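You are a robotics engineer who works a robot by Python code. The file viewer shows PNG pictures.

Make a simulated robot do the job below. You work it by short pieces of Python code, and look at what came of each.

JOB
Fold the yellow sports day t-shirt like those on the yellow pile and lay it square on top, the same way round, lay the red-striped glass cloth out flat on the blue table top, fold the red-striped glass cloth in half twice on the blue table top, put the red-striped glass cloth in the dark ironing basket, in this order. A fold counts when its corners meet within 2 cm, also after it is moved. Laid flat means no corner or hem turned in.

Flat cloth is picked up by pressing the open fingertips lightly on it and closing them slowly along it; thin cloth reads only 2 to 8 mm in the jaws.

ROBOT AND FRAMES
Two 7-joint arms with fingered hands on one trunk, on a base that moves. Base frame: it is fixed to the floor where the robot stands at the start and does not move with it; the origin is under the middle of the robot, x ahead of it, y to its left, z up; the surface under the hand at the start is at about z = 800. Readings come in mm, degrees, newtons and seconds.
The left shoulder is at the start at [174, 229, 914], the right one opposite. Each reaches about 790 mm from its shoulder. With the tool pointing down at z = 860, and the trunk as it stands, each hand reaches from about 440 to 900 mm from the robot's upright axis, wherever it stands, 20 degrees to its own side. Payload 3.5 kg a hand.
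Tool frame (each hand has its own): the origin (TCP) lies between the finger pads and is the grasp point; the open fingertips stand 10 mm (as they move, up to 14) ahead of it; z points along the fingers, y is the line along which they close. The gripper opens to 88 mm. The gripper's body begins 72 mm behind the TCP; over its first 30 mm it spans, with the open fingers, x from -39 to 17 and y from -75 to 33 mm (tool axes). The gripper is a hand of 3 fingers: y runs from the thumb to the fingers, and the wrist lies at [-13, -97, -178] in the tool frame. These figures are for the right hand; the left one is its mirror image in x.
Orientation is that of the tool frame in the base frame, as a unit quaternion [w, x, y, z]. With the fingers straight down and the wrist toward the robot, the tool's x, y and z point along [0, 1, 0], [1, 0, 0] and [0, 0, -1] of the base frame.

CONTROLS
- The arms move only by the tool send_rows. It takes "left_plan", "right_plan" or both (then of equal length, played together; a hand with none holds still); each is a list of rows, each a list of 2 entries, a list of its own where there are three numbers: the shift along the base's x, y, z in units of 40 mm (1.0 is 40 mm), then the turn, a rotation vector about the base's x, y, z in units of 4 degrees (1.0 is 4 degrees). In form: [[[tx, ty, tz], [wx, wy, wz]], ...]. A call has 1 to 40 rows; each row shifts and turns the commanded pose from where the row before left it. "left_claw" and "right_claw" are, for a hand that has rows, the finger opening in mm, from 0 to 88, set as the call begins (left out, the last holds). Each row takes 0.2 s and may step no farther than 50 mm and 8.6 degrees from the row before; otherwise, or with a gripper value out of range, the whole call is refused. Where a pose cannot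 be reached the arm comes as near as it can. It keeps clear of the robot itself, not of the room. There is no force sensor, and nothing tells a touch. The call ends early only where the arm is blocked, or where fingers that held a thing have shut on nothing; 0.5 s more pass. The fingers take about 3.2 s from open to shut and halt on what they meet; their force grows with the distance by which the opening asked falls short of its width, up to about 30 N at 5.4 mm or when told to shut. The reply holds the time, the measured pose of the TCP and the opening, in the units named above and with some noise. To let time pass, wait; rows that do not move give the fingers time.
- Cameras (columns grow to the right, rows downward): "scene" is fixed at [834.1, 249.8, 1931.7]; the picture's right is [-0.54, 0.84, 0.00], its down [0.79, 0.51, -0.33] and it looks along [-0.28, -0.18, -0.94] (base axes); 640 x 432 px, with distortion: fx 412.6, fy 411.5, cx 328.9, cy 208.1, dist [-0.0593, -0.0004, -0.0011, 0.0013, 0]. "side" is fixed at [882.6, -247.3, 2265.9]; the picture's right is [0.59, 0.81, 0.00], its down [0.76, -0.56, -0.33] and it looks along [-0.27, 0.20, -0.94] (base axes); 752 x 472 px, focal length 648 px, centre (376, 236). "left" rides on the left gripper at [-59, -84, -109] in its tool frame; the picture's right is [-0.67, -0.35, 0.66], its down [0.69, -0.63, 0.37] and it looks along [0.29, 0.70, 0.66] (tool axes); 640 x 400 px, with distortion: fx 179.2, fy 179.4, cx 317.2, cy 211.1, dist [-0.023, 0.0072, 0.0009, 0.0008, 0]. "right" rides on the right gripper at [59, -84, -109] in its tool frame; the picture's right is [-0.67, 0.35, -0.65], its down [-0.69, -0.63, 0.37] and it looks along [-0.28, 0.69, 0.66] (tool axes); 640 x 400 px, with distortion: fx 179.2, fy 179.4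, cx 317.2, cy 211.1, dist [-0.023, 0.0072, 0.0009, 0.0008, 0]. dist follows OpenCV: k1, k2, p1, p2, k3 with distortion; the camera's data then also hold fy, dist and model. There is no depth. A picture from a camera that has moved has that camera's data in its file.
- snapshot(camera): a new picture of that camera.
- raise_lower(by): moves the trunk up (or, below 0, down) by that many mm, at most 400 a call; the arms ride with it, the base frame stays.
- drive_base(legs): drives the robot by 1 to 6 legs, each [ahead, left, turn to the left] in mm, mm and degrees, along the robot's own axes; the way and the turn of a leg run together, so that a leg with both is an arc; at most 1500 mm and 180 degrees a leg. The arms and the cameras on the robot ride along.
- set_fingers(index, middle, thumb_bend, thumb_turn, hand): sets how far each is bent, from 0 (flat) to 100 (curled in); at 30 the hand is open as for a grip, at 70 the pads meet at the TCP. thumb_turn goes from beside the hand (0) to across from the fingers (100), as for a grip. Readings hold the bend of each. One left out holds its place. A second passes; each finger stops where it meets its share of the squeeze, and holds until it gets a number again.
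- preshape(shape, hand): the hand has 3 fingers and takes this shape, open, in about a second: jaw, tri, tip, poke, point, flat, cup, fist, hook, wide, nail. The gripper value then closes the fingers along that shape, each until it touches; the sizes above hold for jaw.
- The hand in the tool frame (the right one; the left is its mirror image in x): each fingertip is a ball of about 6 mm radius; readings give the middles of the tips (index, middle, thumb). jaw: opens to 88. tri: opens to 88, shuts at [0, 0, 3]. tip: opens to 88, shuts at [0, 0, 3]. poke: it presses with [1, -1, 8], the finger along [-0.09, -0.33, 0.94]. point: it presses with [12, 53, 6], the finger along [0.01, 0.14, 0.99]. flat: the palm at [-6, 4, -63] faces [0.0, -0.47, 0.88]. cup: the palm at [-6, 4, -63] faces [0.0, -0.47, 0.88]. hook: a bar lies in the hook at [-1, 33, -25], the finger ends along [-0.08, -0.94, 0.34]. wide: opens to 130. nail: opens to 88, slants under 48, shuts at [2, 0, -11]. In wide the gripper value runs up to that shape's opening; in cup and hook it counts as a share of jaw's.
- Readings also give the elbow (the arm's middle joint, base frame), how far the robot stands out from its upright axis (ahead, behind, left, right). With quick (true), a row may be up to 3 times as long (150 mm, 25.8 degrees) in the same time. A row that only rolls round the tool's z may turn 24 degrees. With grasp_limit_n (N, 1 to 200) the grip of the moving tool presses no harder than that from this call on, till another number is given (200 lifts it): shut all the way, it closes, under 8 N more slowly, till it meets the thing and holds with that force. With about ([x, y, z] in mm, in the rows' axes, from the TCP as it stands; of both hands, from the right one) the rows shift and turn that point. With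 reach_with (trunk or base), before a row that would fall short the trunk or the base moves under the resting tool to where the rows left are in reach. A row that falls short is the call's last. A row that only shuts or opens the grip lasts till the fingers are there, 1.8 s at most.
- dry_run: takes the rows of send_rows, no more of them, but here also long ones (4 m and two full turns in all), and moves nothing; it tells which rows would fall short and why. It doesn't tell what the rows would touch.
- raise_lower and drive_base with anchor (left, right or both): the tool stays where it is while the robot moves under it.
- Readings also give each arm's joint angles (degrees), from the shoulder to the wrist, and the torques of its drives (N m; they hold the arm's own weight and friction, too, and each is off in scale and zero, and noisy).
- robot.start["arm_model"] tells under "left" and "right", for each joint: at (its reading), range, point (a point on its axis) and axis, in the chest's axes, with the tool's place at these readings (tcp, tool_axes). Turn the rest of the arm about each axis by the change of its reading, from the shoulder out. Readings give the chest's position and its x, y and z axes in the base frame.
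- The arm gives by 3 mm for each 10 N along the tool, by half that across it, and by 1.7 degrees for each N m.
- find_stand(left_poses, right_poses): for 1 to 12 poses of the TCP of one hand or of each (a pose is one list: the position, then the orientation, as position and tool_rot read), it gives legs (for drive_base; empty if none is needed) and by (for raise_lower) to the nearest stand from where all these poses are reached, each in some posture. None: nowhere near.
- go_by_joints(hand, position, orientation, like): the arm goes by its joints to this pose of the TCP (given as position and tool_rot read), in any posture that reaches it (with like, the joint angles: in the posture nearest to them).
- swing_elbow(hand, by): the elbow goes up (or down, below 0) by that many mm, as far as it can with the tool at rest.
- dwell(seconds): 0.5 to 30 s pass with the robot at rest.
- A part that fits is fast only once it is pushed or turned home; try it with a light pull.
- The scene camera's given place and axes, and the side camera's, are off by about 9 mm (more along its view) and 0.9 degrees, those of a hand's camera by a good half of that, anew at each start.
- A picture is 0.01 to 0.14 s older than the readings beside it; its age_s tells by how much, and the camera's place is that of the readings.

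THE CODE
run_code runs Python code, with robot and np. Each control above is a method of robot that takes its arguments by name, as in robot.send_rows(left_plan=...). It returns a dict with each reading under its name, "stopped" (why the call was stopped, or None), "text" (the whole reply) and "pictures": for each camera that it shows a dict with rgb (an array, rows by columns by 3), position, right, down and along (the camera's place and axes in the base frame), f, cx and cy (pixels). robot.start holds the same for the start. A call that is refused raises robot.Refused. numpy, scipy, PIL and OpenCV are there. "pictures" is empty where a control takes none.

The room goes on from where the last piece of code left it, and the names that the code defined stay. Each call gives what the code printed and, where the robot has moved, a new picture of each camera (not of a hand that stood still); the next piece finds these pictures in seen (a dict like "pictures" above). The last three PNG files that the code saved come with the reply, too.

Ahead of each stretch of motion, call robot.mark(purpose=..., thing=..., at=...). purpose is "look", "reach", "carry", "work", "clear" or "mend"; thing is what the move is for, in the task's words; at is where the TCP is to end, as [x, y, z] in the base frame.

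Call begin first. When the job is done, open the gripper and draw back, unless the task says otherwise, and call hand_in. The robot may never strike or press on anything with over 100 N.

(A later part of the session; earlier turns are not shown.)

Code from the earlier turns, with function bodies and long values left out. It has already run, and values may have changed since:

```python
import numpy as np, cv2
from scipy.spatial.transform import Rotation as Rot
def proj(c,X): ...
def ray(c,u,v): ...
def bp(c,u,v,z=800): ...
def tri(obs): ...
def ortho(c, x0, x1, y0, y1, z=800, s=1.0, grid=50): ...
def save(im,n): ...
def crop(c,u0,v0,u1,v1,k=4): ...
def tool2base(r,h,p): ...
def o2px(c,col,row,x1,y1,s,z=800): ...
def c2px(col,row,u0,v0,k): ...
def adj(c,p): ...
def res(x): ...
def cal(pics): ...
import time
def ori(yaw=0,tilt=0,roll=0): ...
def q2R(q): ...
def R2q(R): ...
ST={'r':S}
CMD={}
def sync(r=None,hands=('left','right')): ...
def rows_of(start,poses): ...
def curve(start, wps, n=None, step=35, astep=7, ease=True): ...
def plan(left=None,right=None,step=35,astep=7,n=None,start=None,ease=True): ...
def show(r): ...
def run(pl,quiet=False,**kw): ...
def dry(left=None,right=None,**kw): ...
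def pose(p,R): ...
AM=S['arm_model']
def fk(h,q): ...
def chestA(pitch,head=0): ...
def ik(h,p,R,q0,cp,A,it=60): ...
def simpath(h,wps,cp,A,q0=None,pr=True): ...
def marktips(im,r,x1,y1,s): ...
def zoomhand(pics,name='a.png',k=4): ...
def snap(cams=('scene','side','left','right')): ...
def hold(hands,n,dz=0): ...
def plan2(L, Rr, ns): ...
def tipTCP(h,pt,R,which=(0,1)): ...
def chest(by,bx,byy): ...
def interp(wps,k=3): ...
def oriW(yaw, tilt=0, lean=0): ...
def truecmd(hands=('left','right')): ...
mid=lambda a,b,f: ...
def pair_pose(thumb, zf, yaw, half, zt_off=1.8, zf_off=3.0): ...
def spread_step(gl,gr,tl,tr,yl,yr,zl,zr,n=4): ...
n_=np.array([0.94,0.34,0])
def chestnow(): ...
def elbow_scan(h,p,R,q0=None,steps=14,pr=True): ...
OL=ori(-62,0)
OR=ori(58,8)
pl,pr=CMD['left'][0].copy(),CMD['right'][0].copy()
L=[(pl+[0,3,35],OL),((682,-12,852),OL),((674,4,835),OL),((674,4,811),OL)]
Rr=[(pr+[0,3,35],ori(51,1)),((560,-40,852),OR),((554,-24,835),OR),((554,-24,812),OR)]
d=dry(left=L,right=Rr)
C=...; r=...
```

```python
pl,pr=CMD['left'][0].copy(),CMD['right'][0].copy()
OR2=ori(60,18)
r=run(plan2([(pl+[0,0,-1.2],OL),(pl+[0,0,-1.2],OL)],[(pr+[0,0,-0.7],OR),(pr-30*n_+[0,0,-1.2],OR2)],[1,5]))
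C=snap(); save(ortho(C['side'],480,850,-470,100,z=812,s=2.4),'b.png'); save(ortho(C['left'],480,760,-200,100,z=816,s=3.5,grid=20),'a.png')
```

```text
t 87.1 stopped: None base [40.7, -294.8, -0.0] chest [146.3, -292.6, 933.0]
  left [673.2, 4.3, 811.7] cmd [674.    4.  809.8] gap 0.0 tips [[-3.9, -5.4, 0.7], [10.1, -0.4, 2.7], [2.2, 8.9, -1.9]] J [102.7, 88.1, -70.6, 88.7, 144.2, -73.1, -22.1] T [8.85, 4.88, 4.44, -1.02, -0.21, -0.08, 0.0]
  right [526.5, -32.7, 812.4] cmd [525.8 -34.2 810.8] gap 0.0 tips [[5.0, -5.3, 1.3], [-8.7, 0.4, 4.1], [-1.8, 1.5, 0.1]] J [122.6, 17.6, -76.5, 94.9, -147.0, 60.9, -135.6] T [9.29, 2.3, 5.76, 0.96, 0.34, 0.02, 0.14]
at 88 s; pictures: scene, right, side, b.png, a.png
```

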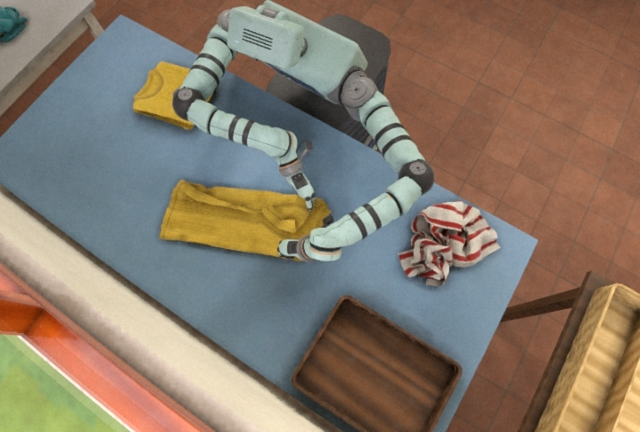

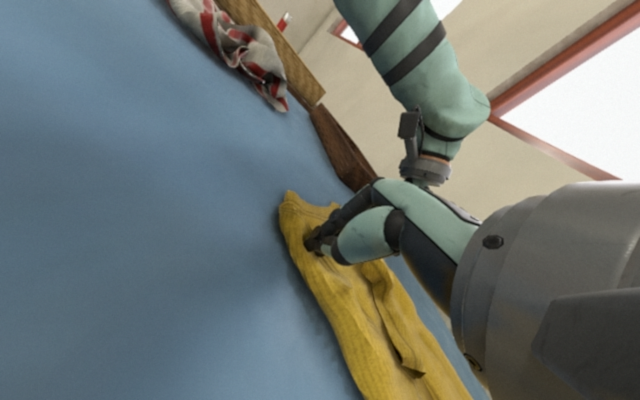

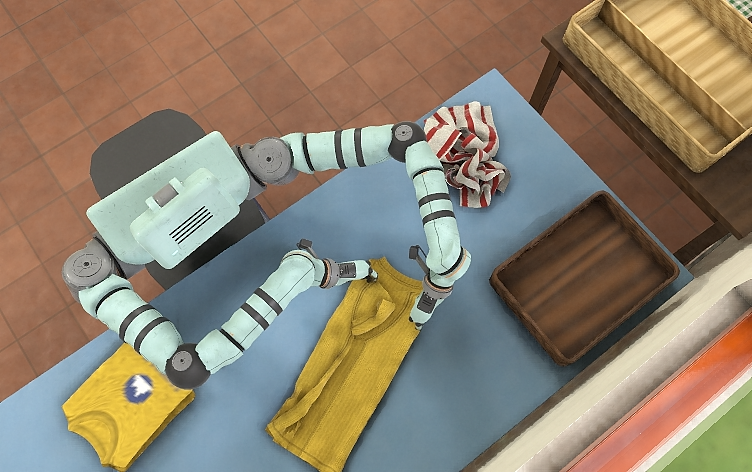

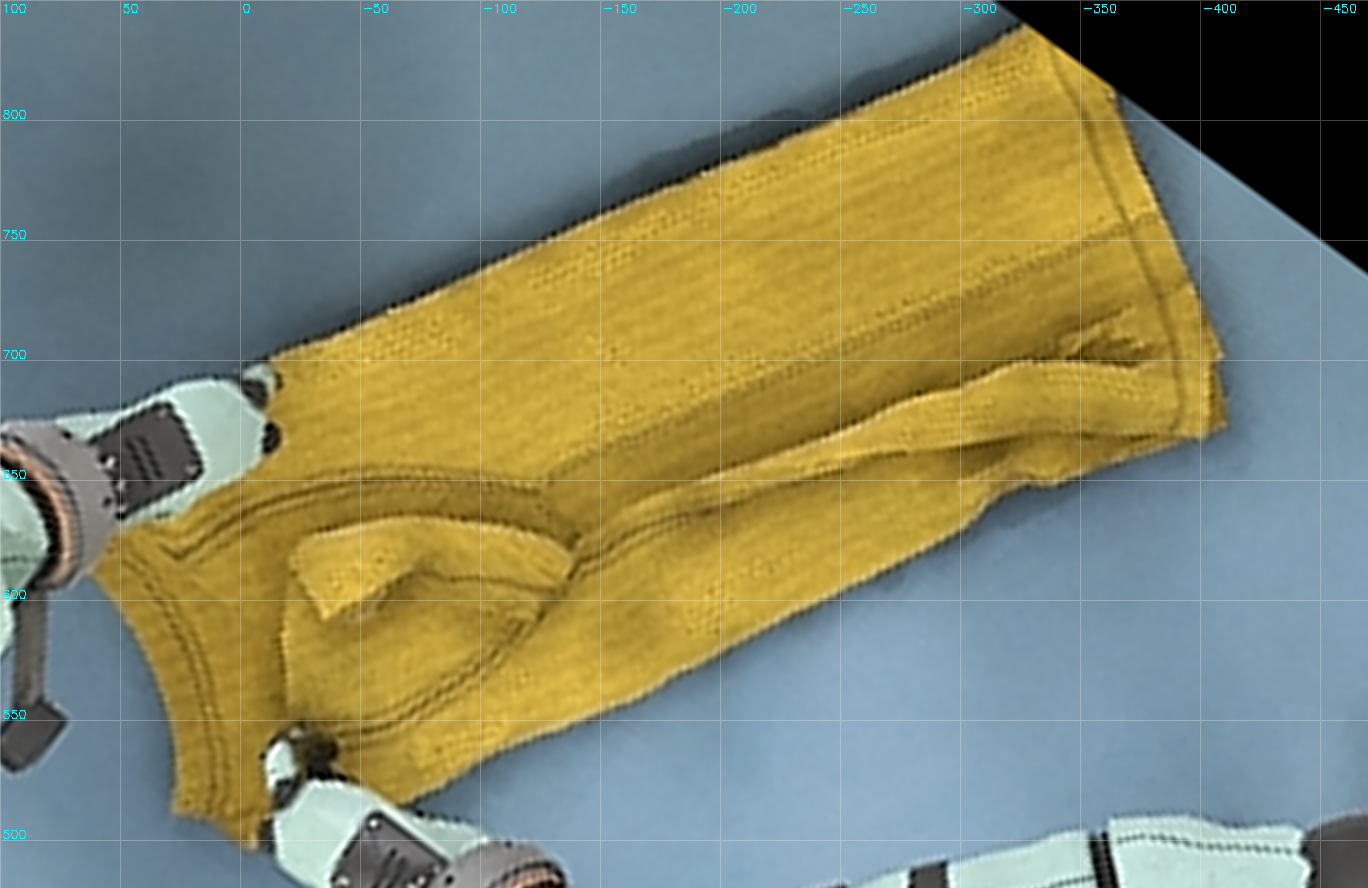

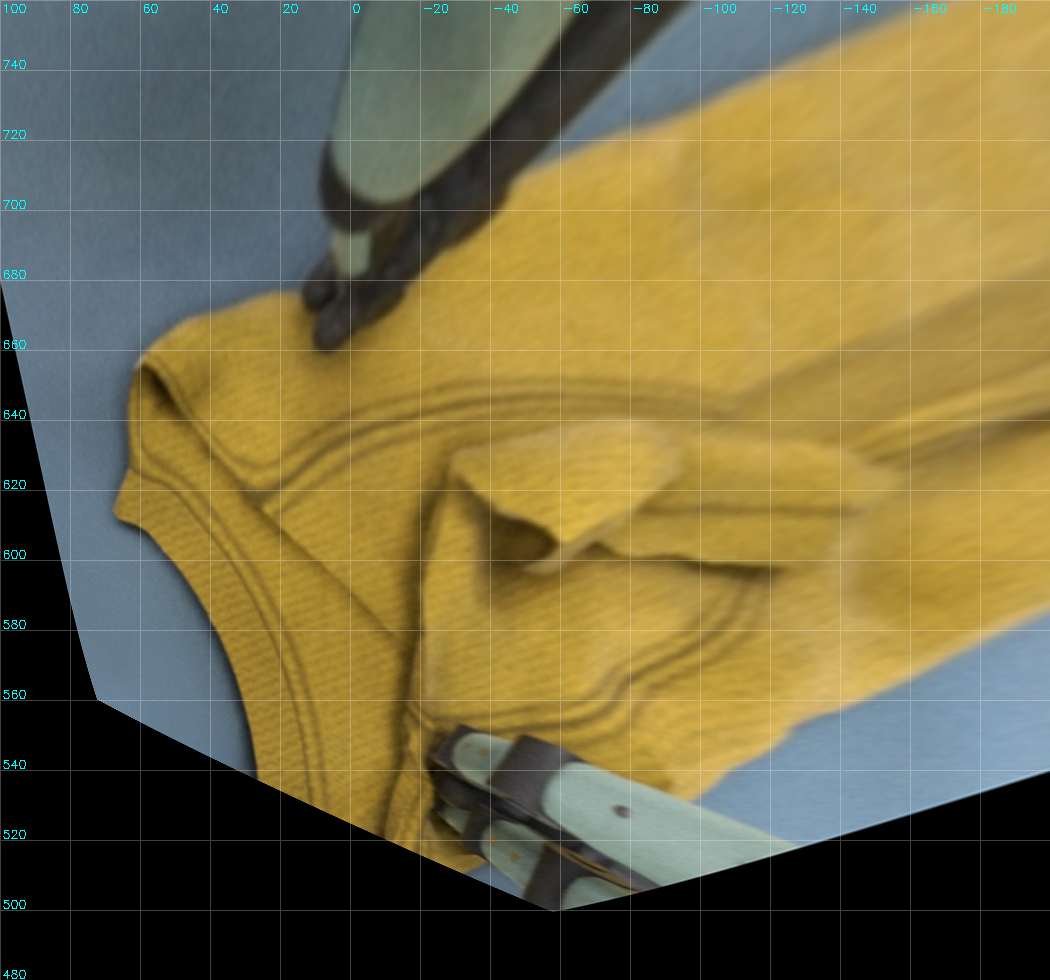

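```python
robot.mark(purpose='mend',thing='yellow sports day t-shirt (stroke the cuff flat)',at=[675,-90,818])
OL2=ori(-72,0); pl=CMD['left'][0].copy()
L=[(pl+[-3,-2,40],OL),((600,-50,858),OL2),((583,-66,842),OL2),((583,-66,818),OL2)]
L2=[((625,-77,817),OL2),((672,-89,816.5),OL2)]
d=dry(left=L+L2)
if 'every row' in d['text']:
    r=run(plan2(L,None,[2,3,2,2]),left_claw=20,quiet=True)
    r=run(plan2(L2,None,[3,4]))
    C=snap(); save(ortho(C['side'],480,850,-470,100,z=812,s=2.4),'b.png')
```

```text
every row is in reach
left fingertips at the last pose, as now bent (base frame): [[666.0, -85.0, 816.0], [681.0, -85.0, 814.0], [676.0, -97.0, 819.0]]
t 91.6 stopped: None base [40.7, -294.8, -0.0] chest [146.7, -292.4, 932.7]
  left [670.9, -88.5, 817.6] cmd [672.  -89.  816.5] gap 22.2 tips [[-6.6, 16.0, 2.9], [9.6, 15.7, 3.2], [-0.2, -16.6, 2.3]] J [106.8, 78.1, -69.9, 90.9, 141.6, -74.7, -17.9] T [12.73, 3.9, 5.96, -0.86, 0.13, 0.33, 0.04]
  right [525.9, -32.5, 812.4] cmd [525.8 -34.2 810.8] gap 0.0 tips [[3.6, -5.8, 0.6], [-10.4, 0.5, 3.2], [-1.5, 5.4, -2.3]] J [122.7, 17.7, -76.5, 95.2, -147.1, 61.0, -135.5] T [9.05, 2.58, 5.58, -0.05, 0.16, 0.13, 0.02]
at 92 s; pictures: scene, left, side, b.png
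```

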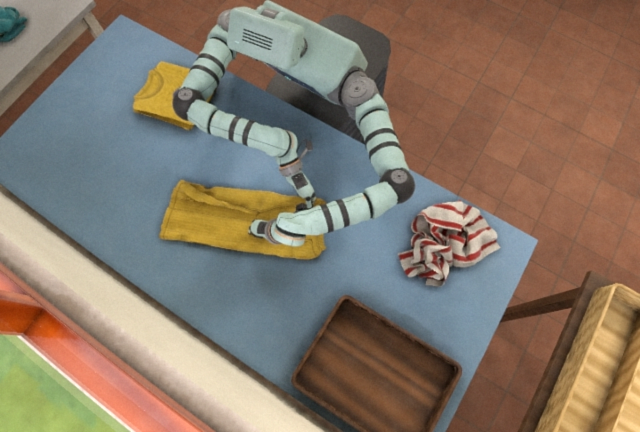

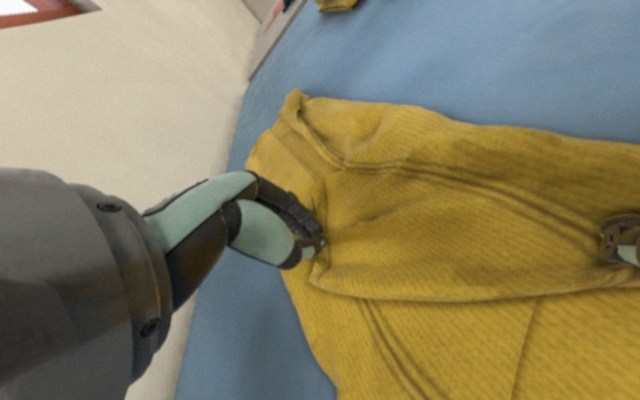

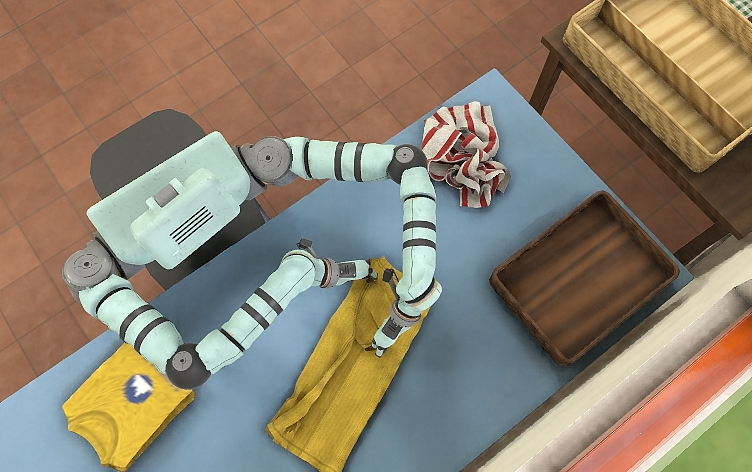

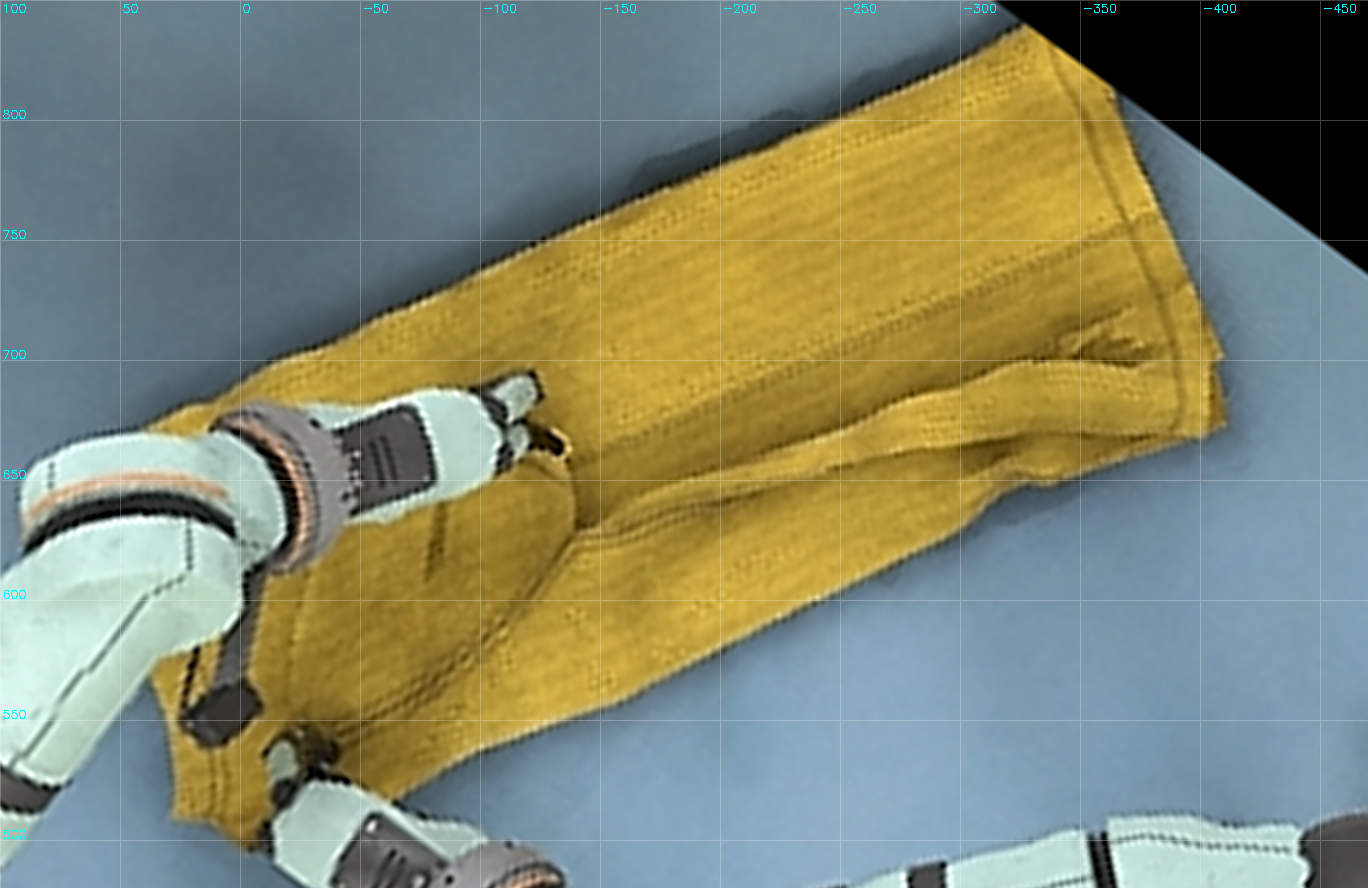

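```python
robot.mark(purpose='mend',thing='yellow sports day t-shirt (turn the side edge flat)',at=[735,-385,816])
OL3=ori(-62,4)
L=[((688,-92,819),OL2),((680,-115,846),OL2),((618,-165,840),OL3),((616,-176,817),OL3)]
L2=[((660,-238,816),OL3),((698,-305,815.5),OL3),((735,-375,815.5),OL3)]
d=dry(left=L+L2)
if 'every row' in d['text']:
    r=run(plan2(L,None,[2,2,3,2]),quiet=True)
    r=run(plan2(L2[:2],None,[5,5]))
    C=snap(); save(ortho(C['side'],480,850,-470,100,z=812,s=2.4),'b.png')
```

```text
every row is in reach
left fingertips at the last pose, as now bent (base frame): [[733.0, -384.0, 816.0], [747.0, -380.0, 815.0], [731.0, -371.0, 817.0]]
t 96.8 stopped: None base [40.7, -294.8, -0.0] chest [147.3, -293.3, 932.3]
  left [697.4, -304.1, 816.2] cmd [ 698.  -305.   815.5] gap 20.0 tips [[-4.0, 14.5, 3.5], [9.6, 15.7, 3.2], [-0.8, -17.7, 3.6]] J [117.8, 50.3, -77.0, 85.0, 115.7, -58.8, 14.0] T [15.47, 4.06, 5.96, -0.55, 0.03, 0.41, 0.07]
  right [526.1, -33.0, 812.4] cmd [525.8 -34.2 810.8] gap 0.0 tips [[3.6, -5.8, 0.6], [-9.5, 0.4, 2.7], [-1.5, 5.4, -2.3]] J [122.8, 17.6, -76.4, 95.1, -147.1, 61.2, -135.5] T [9.46, 2.72, 5.66, 0.21, 0.13, 0.22, 0.01]
at 97 s; pictures: scene, left, side, b.png
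```

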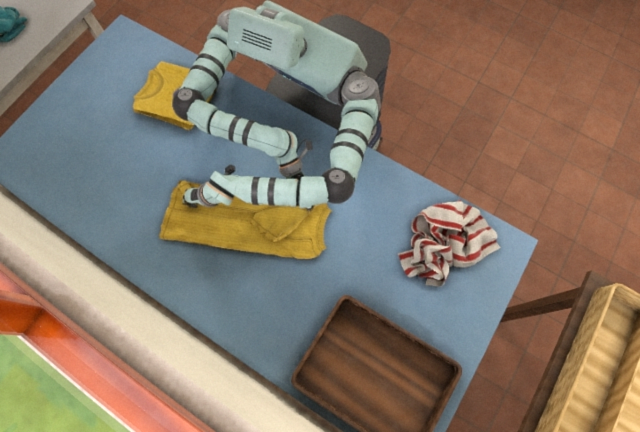

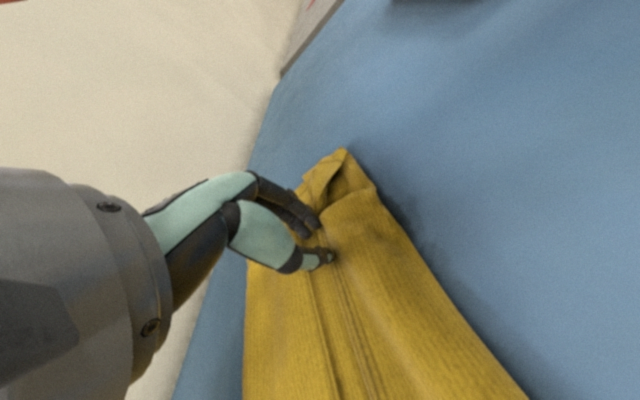

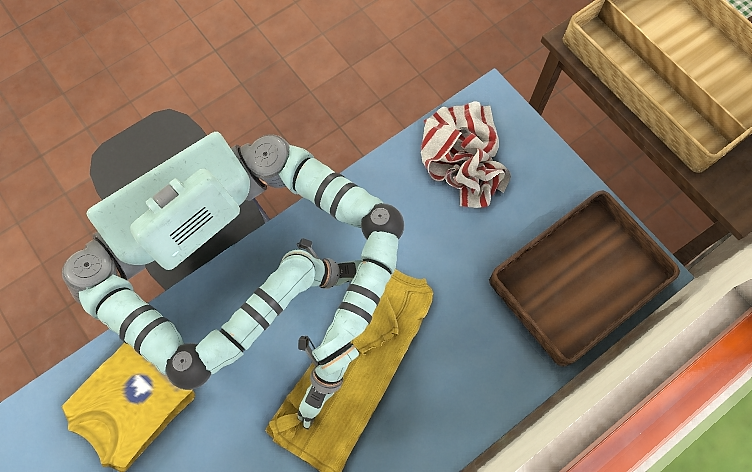

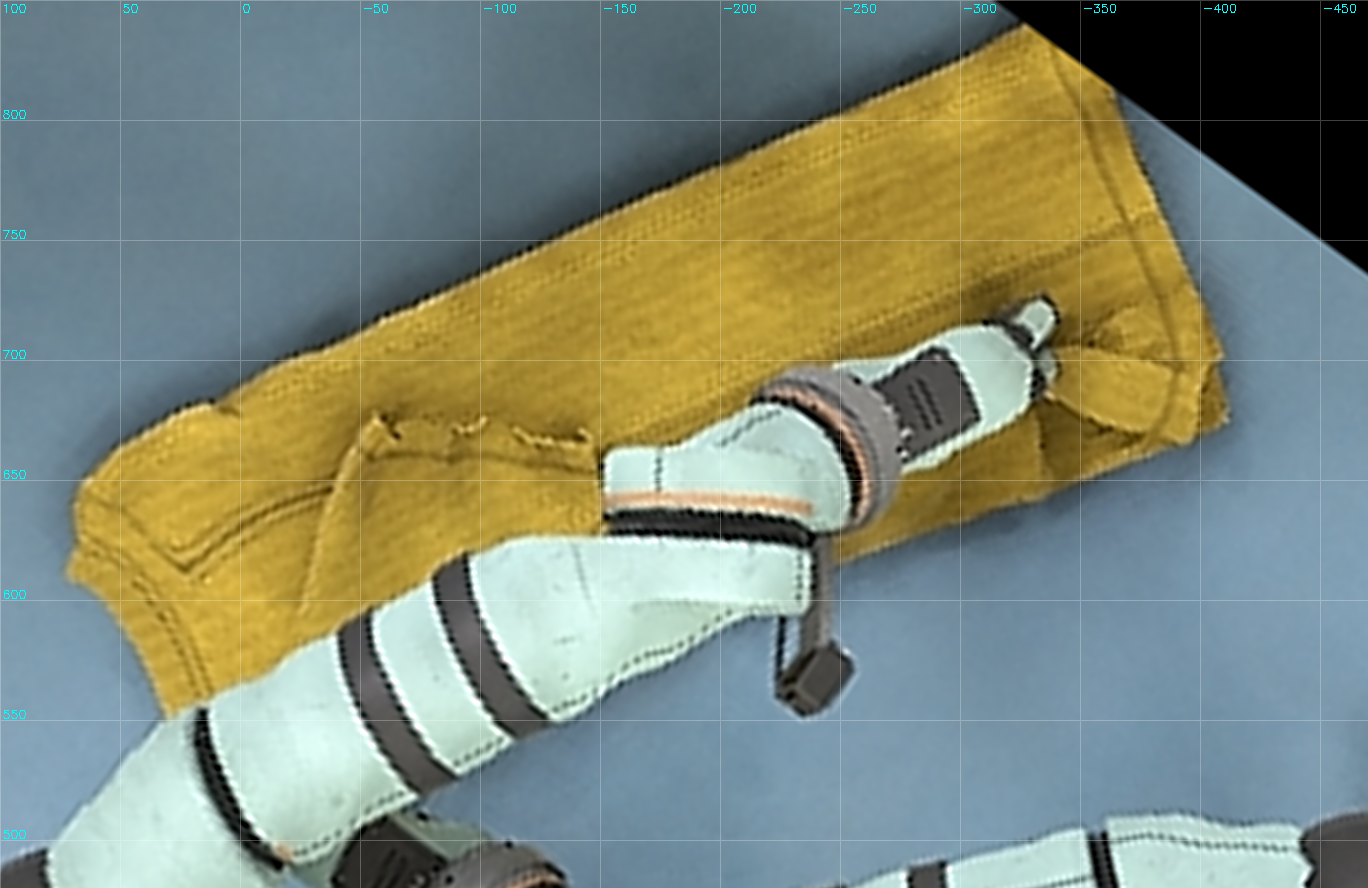

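```python
pr=CMD['right'][0].copy()
L=[((694,-310,815.5),OL3),((682,-334,815.5),OL3),((690,-366,815),OL3),((728,-386,815),OL3),((745,-380,850),OL3)]
Rr=[(pr+[-3,-5,28],OR2),((500,-130,850),ori(62,14)),((505,-260,855),ori(66,10)),((520,-390,865),ori(72,6)),((560,-440,875),ori(76,4))]
d=dry(left=L,right=Rr)
if 'every row' in d['text']:
    r=run(plan2(L,Rr,[2,4,4,4,3]),right_claw=26); print(r['left_elbow'],r['right_elbow'])
    C=snap(); save(ortho(C['side'],480,880,-470,100,z=810,s=2.4),'b.png'); save(ortho(C['scene'],480,880,-470,100,z=810,s=2.4),'a.png')
```

```text
right hand would fall short: row 4, 5 (row 4: joint 7 at its end (1 is at the shoulder); short by 64.0 mm and 4.0 degrees; another posture of the arm reaches the last pose; with reach_with the robot looks for a place from which the rows are in reach)
left fingertips at the last pose, as now bent (base frame): [[747.0, -395.0, 849.0], [760.0, -390.0, 849.0], [736.0, -365.0, 848.0]]
right fingertips at the last pose, as now bent (base frame): [[555.0, -444.0, 875.0], [570.0, -441.0, 873.0], [564.0, -434.0, 878.0]]
at 97 s; pictures: scene, side
```

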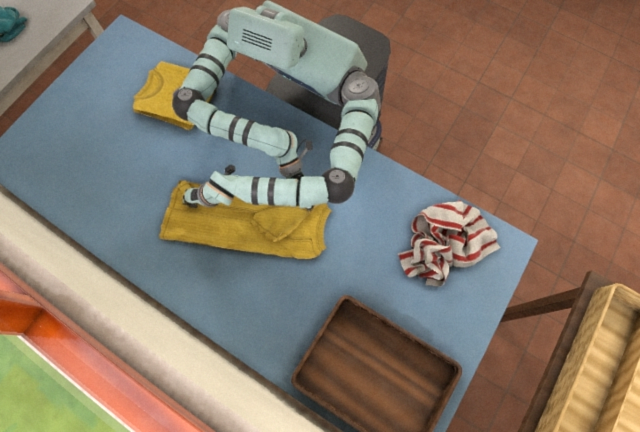

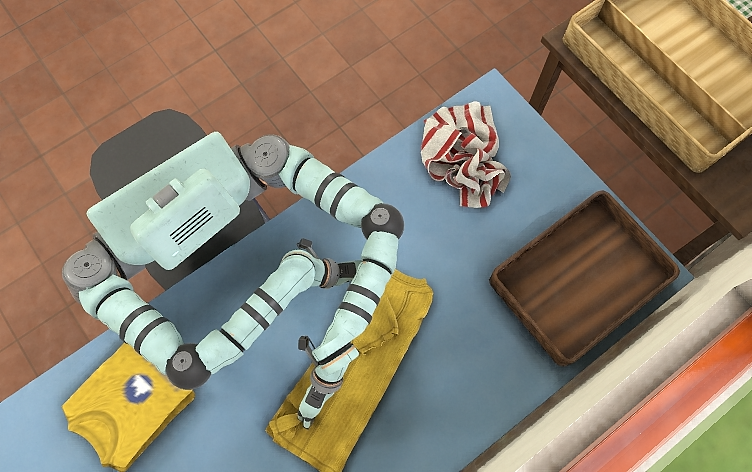

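```python
Rr=[(pr+[-3,-5,28],OR2),((500,-130,850),ori(52,14)),((510,-260,858),ori(36,10)),((540,-380,870),ori(16,6)),((570,-420,885),ori(0,4))]
d=dry(left=L,right=Rr)
if 'every row' in d['text']:
    r=run(plan2(L,Rr,[2,4,4,4,3]),right_claw=26); print(r['left_elbow'],r['right_elbow'])
    C=snap(); save(ortho(C['side'],480,880,-470,100,z=810,s=2.4),'b.png'); save(ortho(C['scene'],480,880,-470,100,z=810,s=2.4),'a.png')
```

```text
every row is in reach
left fingertips at the last pose, as now bent (base frame): [[747.0, -395.0, 849.0], [760.0, -390.0, 849.0], [736.0, -365.0, 848.0]]
right fingertips at the last pose, as now bent (base frame): [[564.0, -415.0, 885.0], [571.0, -429.0, 883.0], [576.0, -421.0, 888.0]]
t 101.5 stopped: None base [40.7, -294.8, -0.0] chest [147.1, -294.5, 933.4]
  left [744.6, -379.2, 851.4] cmd [ 745. -380.  850.] gap 19.6 tips [[-4.7, 16.7, 3.9], [9.6, 15.7, 3.2], [0.0, -16.8, 2.1]] J [122.3, 30.9, -72.2, 55.9, 121.2, -67.8, 7.0] T [17.07, 4.11, 5.0, -0.34, 0.15, 0.33, 0.04]
  right [571.1, -419.0, 885.9] cmd [ 570. -420.  885.] gap 23.7 tips [[6.0, 17.6, 3.7], [-8.5, 18.2, 2.9], [0.2, -19.9, 2.7]] J [132.4, 74.7, -77.5, 131.5, -136.6, 103.2, -124.2] T [8.38, 0.68, 6.12, -2.36, -0.34, -0.16, 0.02]
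[504.0, -70.0, 985.0] [408.0, -715.0, 1057.0]
at 102 s; pictures: scene, right, left, side, b.png, a.png
```

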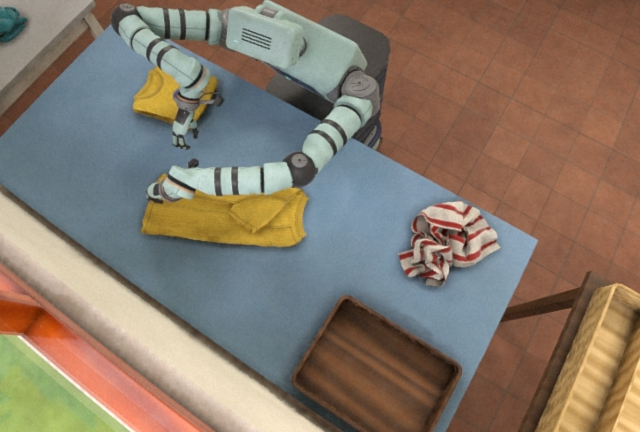

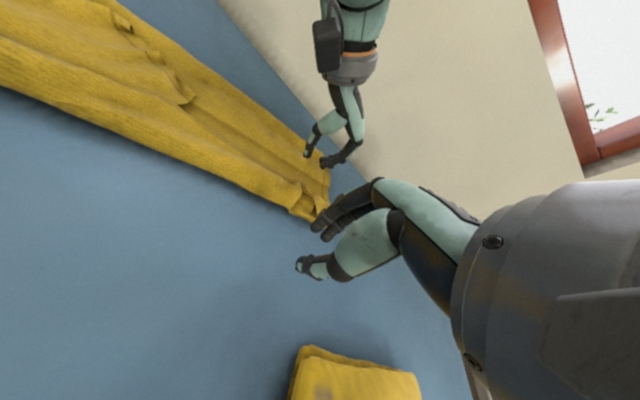

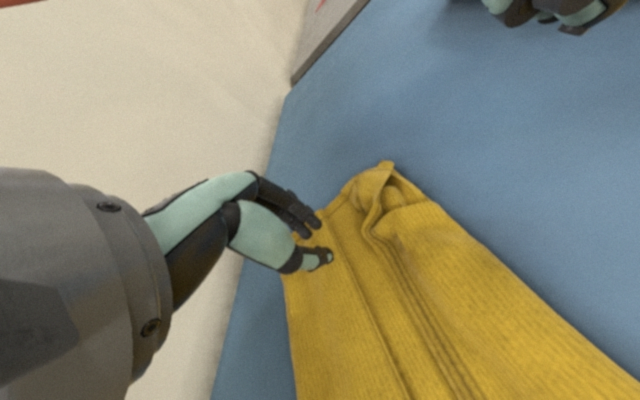

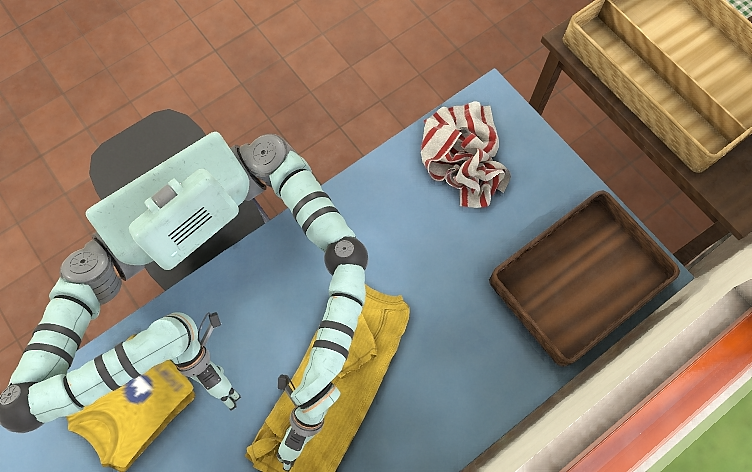

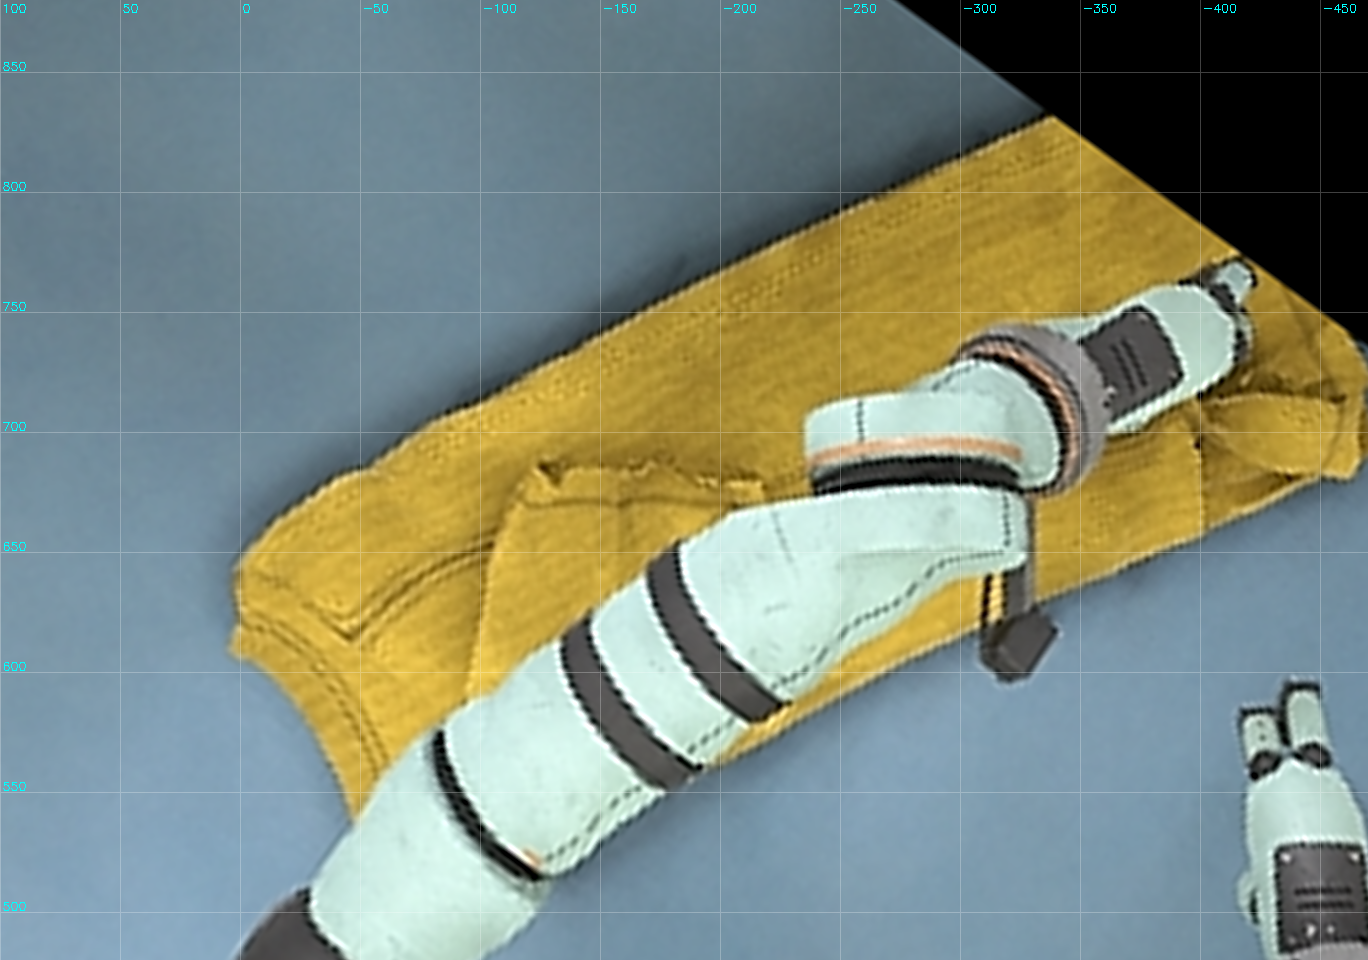

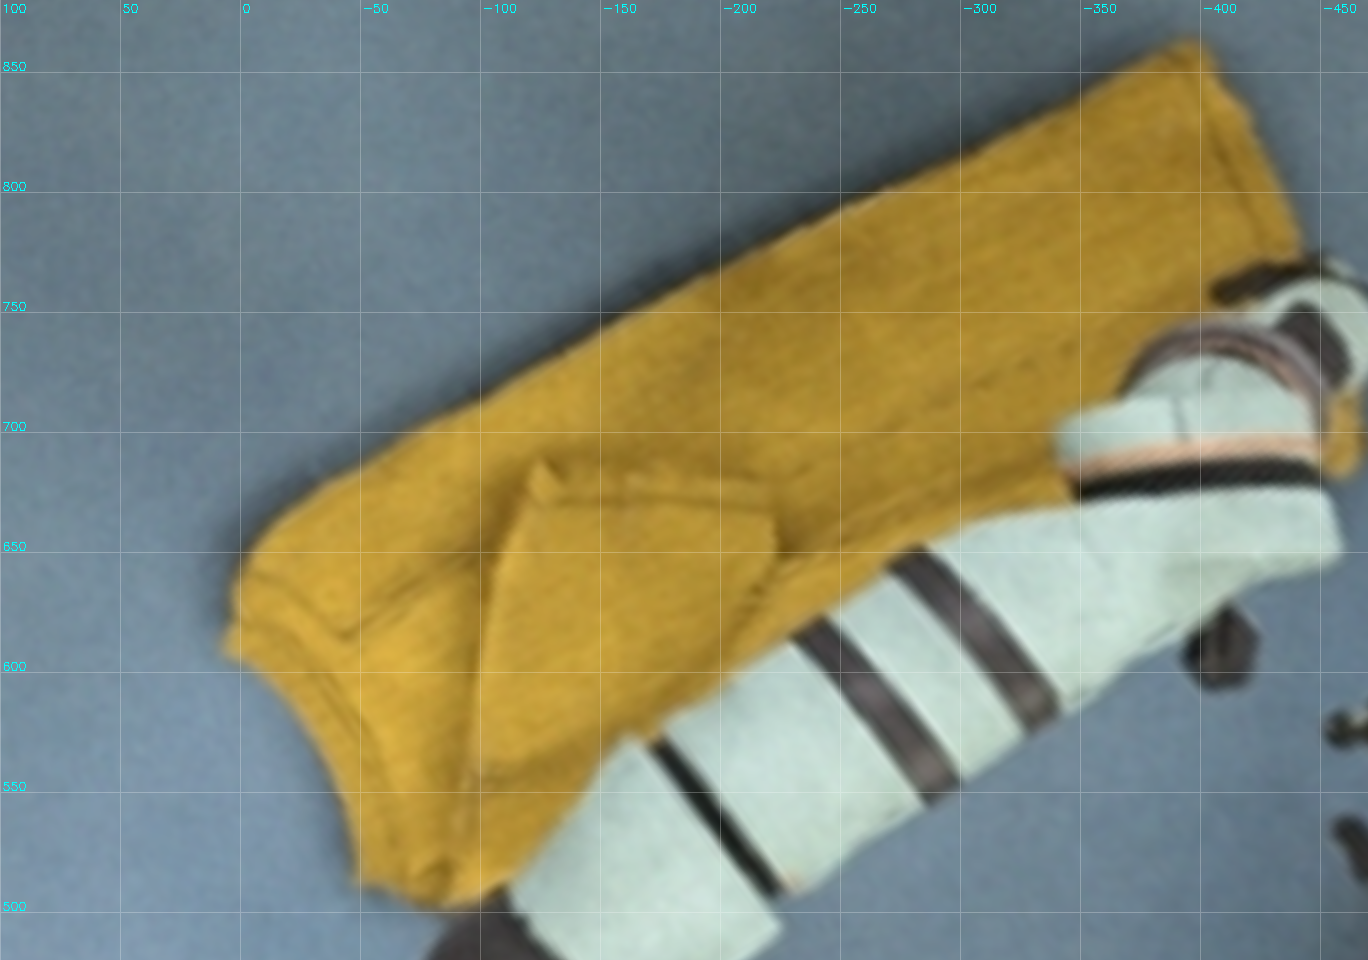

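```python
def fk(h,q):
    m=AMN[h]; R=np.eye(3); t=np.zeros(3); axs=np.empty((7,3)); pts=np.empty((7,3))
    for i in range(7):
        a=m['a'][i]; p=m['p'][i]; axs[i]=R@a; pts[i]=R@p+t
        th=np.radians(q[i]-m['at'][i]); Ri=np.eye(3)+np.sin(th)*m['K'][i]+(1-np.cos(th))*m['K2'][i]
        t=R@(p-Ri@p)+t; R=R@Ri
    return R@m['tcp']+t,R@m['ax'],axs,pts
AMN={}
for h in AM:
    a=np.array(AM[h]['axis']); a/=np.linalg.norm(a,axis=1)[:,None]
    K=[np.array([[0,-v[2],v[1]],[v[2],0,-v[0]],[-v[1],v[0],0]]) for v in a]
    U,_,Vt=np.linalg.svd(np.array(AM[h]['tool_axes']).T)
    AMN[h]=dict(a=a,p=np.array(AM[h]['point']),at=AM[h]['at'],K=K,K2=[k@k for k in K],tcp=np.array(AM[h]['tcp']),ax=U@Vt)
def chestB(by,bx,byy,hd):
    f=by/150; c=np.array([122-80.5*f,0,902+181*f]); Rz=Rot.from_euler('z',hd,degrees=True).as_matrix()
    return Rz@c+[bx,byy,0],chestA(29.2-16.3*f,hd)
def evalpath(h,w,st,q0=None,it=40):
    cp,A=chestB(*st); q=np.array(ST['r'][h+'_joint angles'] if q0 is None else q0,float); out=[]
    for p,R in w:
        q,a,b=ik(h,p,R,q,cp,A,it=it); out.append(round(a+3*b))
    return out,q
WL=[((826,-382,812),ori(-66,0)),((740,-215,960),ori(-66,-5)),((647,-38,830),ori(-66,-10)),((729,-196,815),ori(-66,0)),((700,-260,1075),ori(-66,20))]
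WR=[((702,-447,812),ori(-36,0)),((615,-280,960),ori(-36,-5)),((523,-102,830),ori(-36,-10)),((605,-260,815),ori(-36,0)),((576,-324,1075),ori(-36,20))]
t0=time.time()
for st in [(25,40,-295,0),(25,40,-200,-20),(25,40,-120,-20),(25,20,-120,-30),(25,20,-40,-30),(25,20,-200,-30),(70,40,-150,-25)]:
    print(st,evalpath('left',WL,st)[0],evalpath('right',WR,st)[0])
print(time.time()-t0)
```

```text
(25, 40, -295, 0) [44, 29, 139, 83, 62] [0, 0, 0, 0, 0]
(25, 40, -200, -20) [0, 0, 0, 0, 0] [0, 0, 0, 0, 0]
(25, 40, -120, -20) [29, 64, 213, 126, 94] [0, 0, 0, 0, 0]
(25, 20, -120, -30) [3, 80, 218, 141, 109] [0, 0, 0, 0, 0]
(25, 20, -40, -30) [46, 54, 213, 118, 85] [0, 0, 0, 0, 0]
(25, 20, -200, -30) [0, 0, 0, 0, 0] [0, 0, 9, 0, 0]
(70, 40, -150, -25) [14, 0, 0, 0, 0] [0, 0, 0, 0, 0]
0.4716818332672119
at 102 s; pictures: none, as the robot has not moved
```

```python
for st in [(15,10,-220,-20),(15,10,-250,-20),(15,10,-220,-25),(25,10,-250,-25),(15,10,-280,-20),(25,15,-235,-22)]:
    print(st,evalpath('left',interp(WL,2),st)[0],evalpath('right',interp(WR,2),st)[0])
PL=[((700,-260,1075),ori(-66,20)),((548,-732,1095),ori(-80,20)),((520,-620,970),ori(-80,10)),((494,-508,855),ori(-80,0))]
PR=[((576,-324,1075),ori(-36,20)),((412,-764,1095),ori(-52,20)),((385,-650,970),ori(-52,10)),((358,-540,855),ori(-52,0))]
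print()
for st in [(25,10,-235,-22),(25,-40,-330,-22),(25,-80,-380,-25),(25,-40,-300,-35),(25,-100,-350,-35),(25,-100,-430,-22)]:
    cp,A=chestB(*st)
    print(st,evalpath('left',interp(PL[1:],2),st,it=80)[0],evalpath('right',interp(PR[1:],2),st,it=80)[0])
```

```text
(15, 10, -220, -20) [6, 0, 0, 0, 0, 0, 0, 0, 0] [0, 0, 0, 0, 0, 0, 0, 0, 0]
(15, 10, -250, -20) [0, 0, 0, 0, 0, 0, 0, 0, 0] [0, 0, 0, 0, 6, 0, 0, 0, 0]
(15, 10, -220, -25) [0, 0, 0, 0, 0, 0, 0, 0, 0] [0, 0, 0, 0, 6, 0, 0, 0, 0]
(25, 10, -250, -25) [0, 0, 0, 0, 0, 0, 0, 0, 0] [0, 0, 4, 2, 30, 0, 0, 0, 0]
(15, 10, -280, -20) [0, 0, 0, 0, 0, 0, 0, 0, 0] [0, 0, 0, 1, 29, 0, 0, 0, 0]
(25, 15, -235, -22) [0, 0, 0, 0, 0, 0, 0, 0, 0] [0, 0, 0, 0, 2, 0, 0, 0, 0]

(25, 10, -235, -22) [51, 9, 63, 113, 160] [0, 0, 0, 0, 2]
(25, -40, -330, -22) [6, 0, 0, 0, 0] [0, 0, 0, 0, 0]
(25, -80, -380, -25) [0, 0, 0, 0, 0] [0, 0, 0, 0, 0]
(25, -40, -300, -35) [0, 0, 0, 0, 0] [0, 0, 0, 0, 0]
(25, -100, -350, -35) [0, 0, 0, 0, 0] [0, 0, 0, 0, 0]
(25, -100, -430, -22) [0, 0, 0, 0, 0] [0, 0, 0, 0, 0]
at 102 s; pictures: none, as the robot has not moved
```

```python
robot.mark(purpose='reach',thing='yellow sports day t-shirt (hem corners)',at=[702,-447,812])
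r=robot.drive_base(legs=[[-33,61,-20]],anchor='both'); sync(r); show(r); print(r['left_elbow'],r['right_elbow']); truecmd()
C=snap()
save(np.hstack([ortho(C['left'],640,900,-520,-300,z=808,s=3,grid=20),ortho(C['scene'],640,900,-520,-300,z=808,s=3,grid=20)]),'a.png')
```

```text
t 105.1 stopped: None base [19.2, -230.3, -20.3] chest [118.5, -265.5, 933.8]
  left [742.9, -381.7, 850.9] cmd [ 742.9 -381.7  850.9] gap 19.6 tips [[-4.7, 16.7, 3.9], [9.6, 15.7, 3.2], [0.0, -16.8, 2.1]] J [118.6, 58.6, -77.2, 75.3, 116.6, -63.2, 18.6] T [16.17, 4.15, 5.82, -0.56, 0.07, 0.31, 0.05]
  right [569.6, -420.8, 885.5] cmd [ 569.6 -420.8  885.5] gap 23.7 tips [[6.0, 17.6, 3.7], [-8.5, 18.2, 2.9], [0.2, -19.9, 2.7]] J [130.4, 52.2, -76.5, 109.0, -133.6, 89.4, -135.7] T [10.9, 2.69, 7.46, -1.43, -0.31, -0.21, 0.07]
[548.0, -35.0, 997.0] [312.0, -681.0, 1046.0]
left true cmd [ 742.1 -383.   851.1] mine [ 742.9 -381.7  850.9]
right true cmd [ 569.2 -422.6  885.4] mine [ 569.6 -420.8  885.5]
at 105 s; pictures: scene, side, a.png
```

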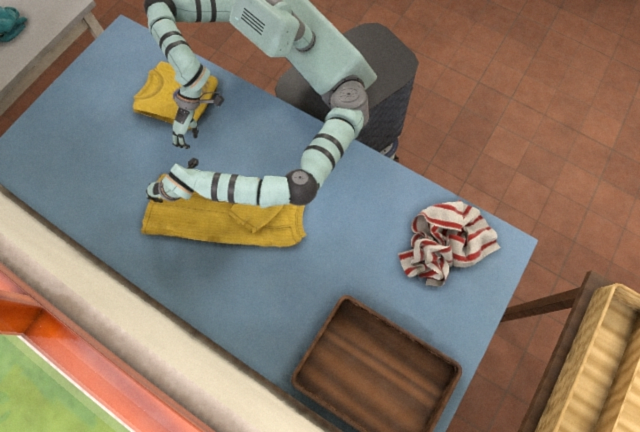

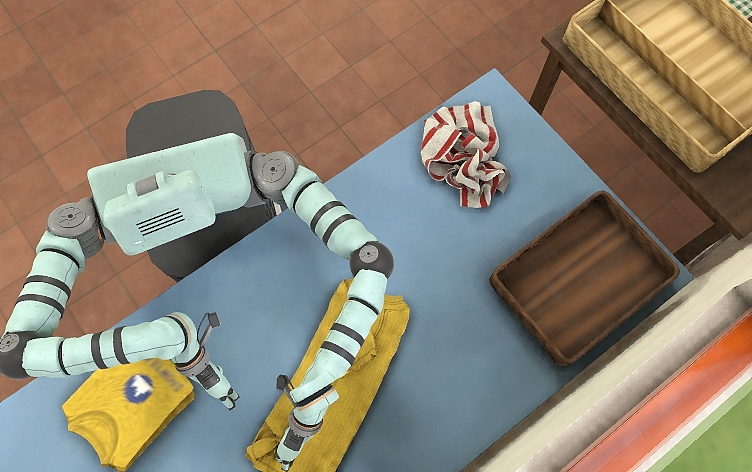

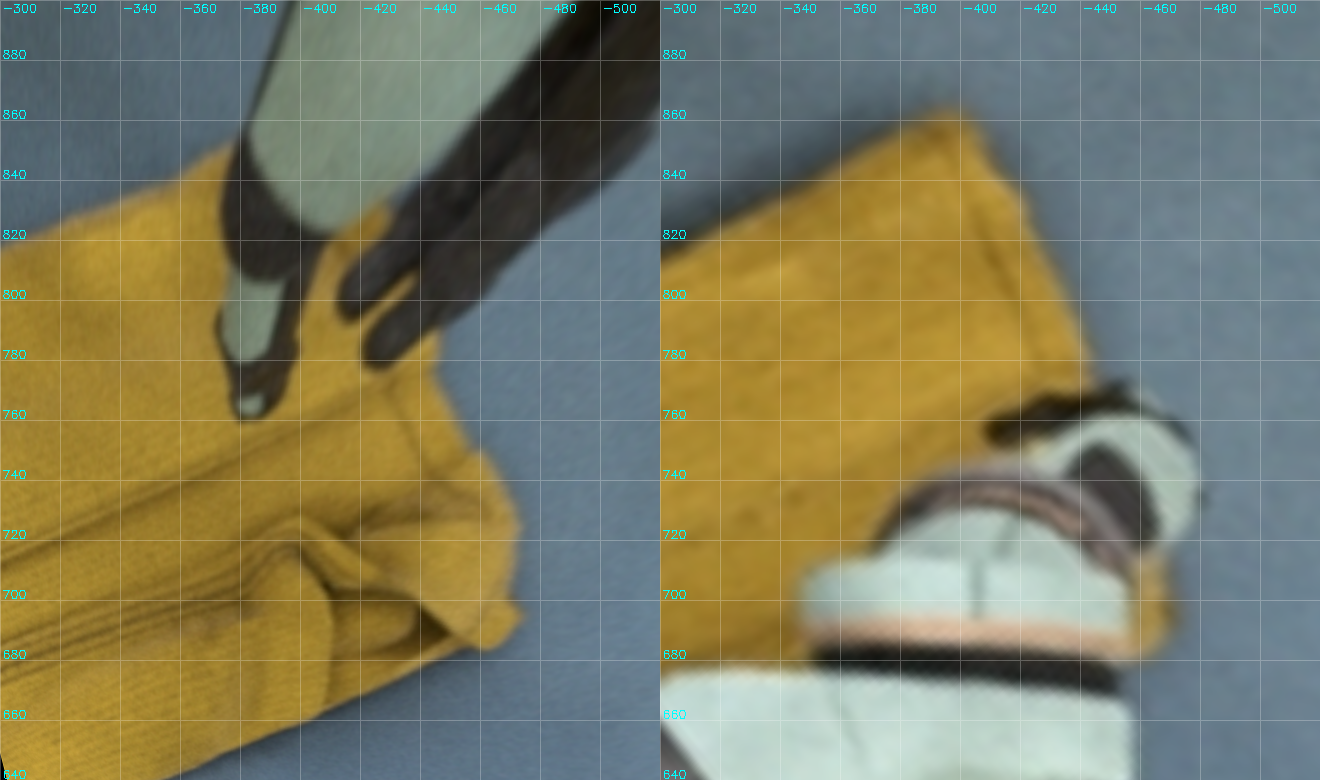

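```python
a_=np.array([0.461,-0.887,0]); n_=np.array([0.887,0.461,0]); col=np.array([560,-21,0.])
gL=np.array([831,-393,0.]); gR=np.array([704,-449,0.])
print((gL-col)@a_,(gL-col)@n_,(gR-col)@a_,(gR-col)@n_)
YL,YR=-68,-38
arc=[(428,885,0),(352,962,0),(245,990,-3),(140,955,-6),(78,890,-8),(58,845,-8)]
AL=[(col+a_*(d+4)+n_*(69+4*i/5)+[0,0,z],ori(YL,t)) for i,(d,z,t) in enumerate(arc)]
AR=[(col+a_*(d-4+4*i/5)+n_*(-70+2*i/5)+[0,0,z],ori(YR,t)) for i,(d,z,t) in enumerate(arc)]
L=[((800,-390,855),ori(-66,2)),(gL+[0,0,835],ori(YL,0)),(gL+[0,0,811.5],ori(YL,0))]
Rr=[((660,-445,872),ori(-28,2)),(gR+[0,0,840],ori(YR,2)),(gR+[0,0,812],ori(YR,2))]
d=dry(left=L+AL,right=Rr+AR)
if 'every row' in d['text']:
    r=run(plan2(L,Rr,[5,3,3]),left_claw=26,right_claw=26)
    C=snap(); zoomhand(C)
```

```text
454.89500000000004 68.885 446.02 -69.58
left hand would fall short: row 2, 3, 4 (row 2: the arm is stretched; short by 13.0 mm and 1.0 degrees; another posture of the arm reaches the last pose; with reach_with the robot looks for a place from which the rows are in reach)
right hand would fall short: row 6, 7, 8, 9 (row 6: the arm would meet the robot's body; short by 37.0 mm and 1.0 degrees; no clear posture reaches the last pose from here; it does with the base 0.0 mm ahead and 200.0 to the left; with reach_with the robot looks for a place from which the rows are in reach)
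left fingertips at the last pose, as now bent (base frame): [[655.0, -58.0, 839.0], [668.0, -53.0, 840.0], [647.0, -26.0, 845.0]]
right fingertips at the last pose, as now bent (base frame): [[543.0, -110.0, 839.0], [535.0, -122.0, 839.0], [510.0, -91.0, 845.0]]
at 105 s; pictures: scene, side
```

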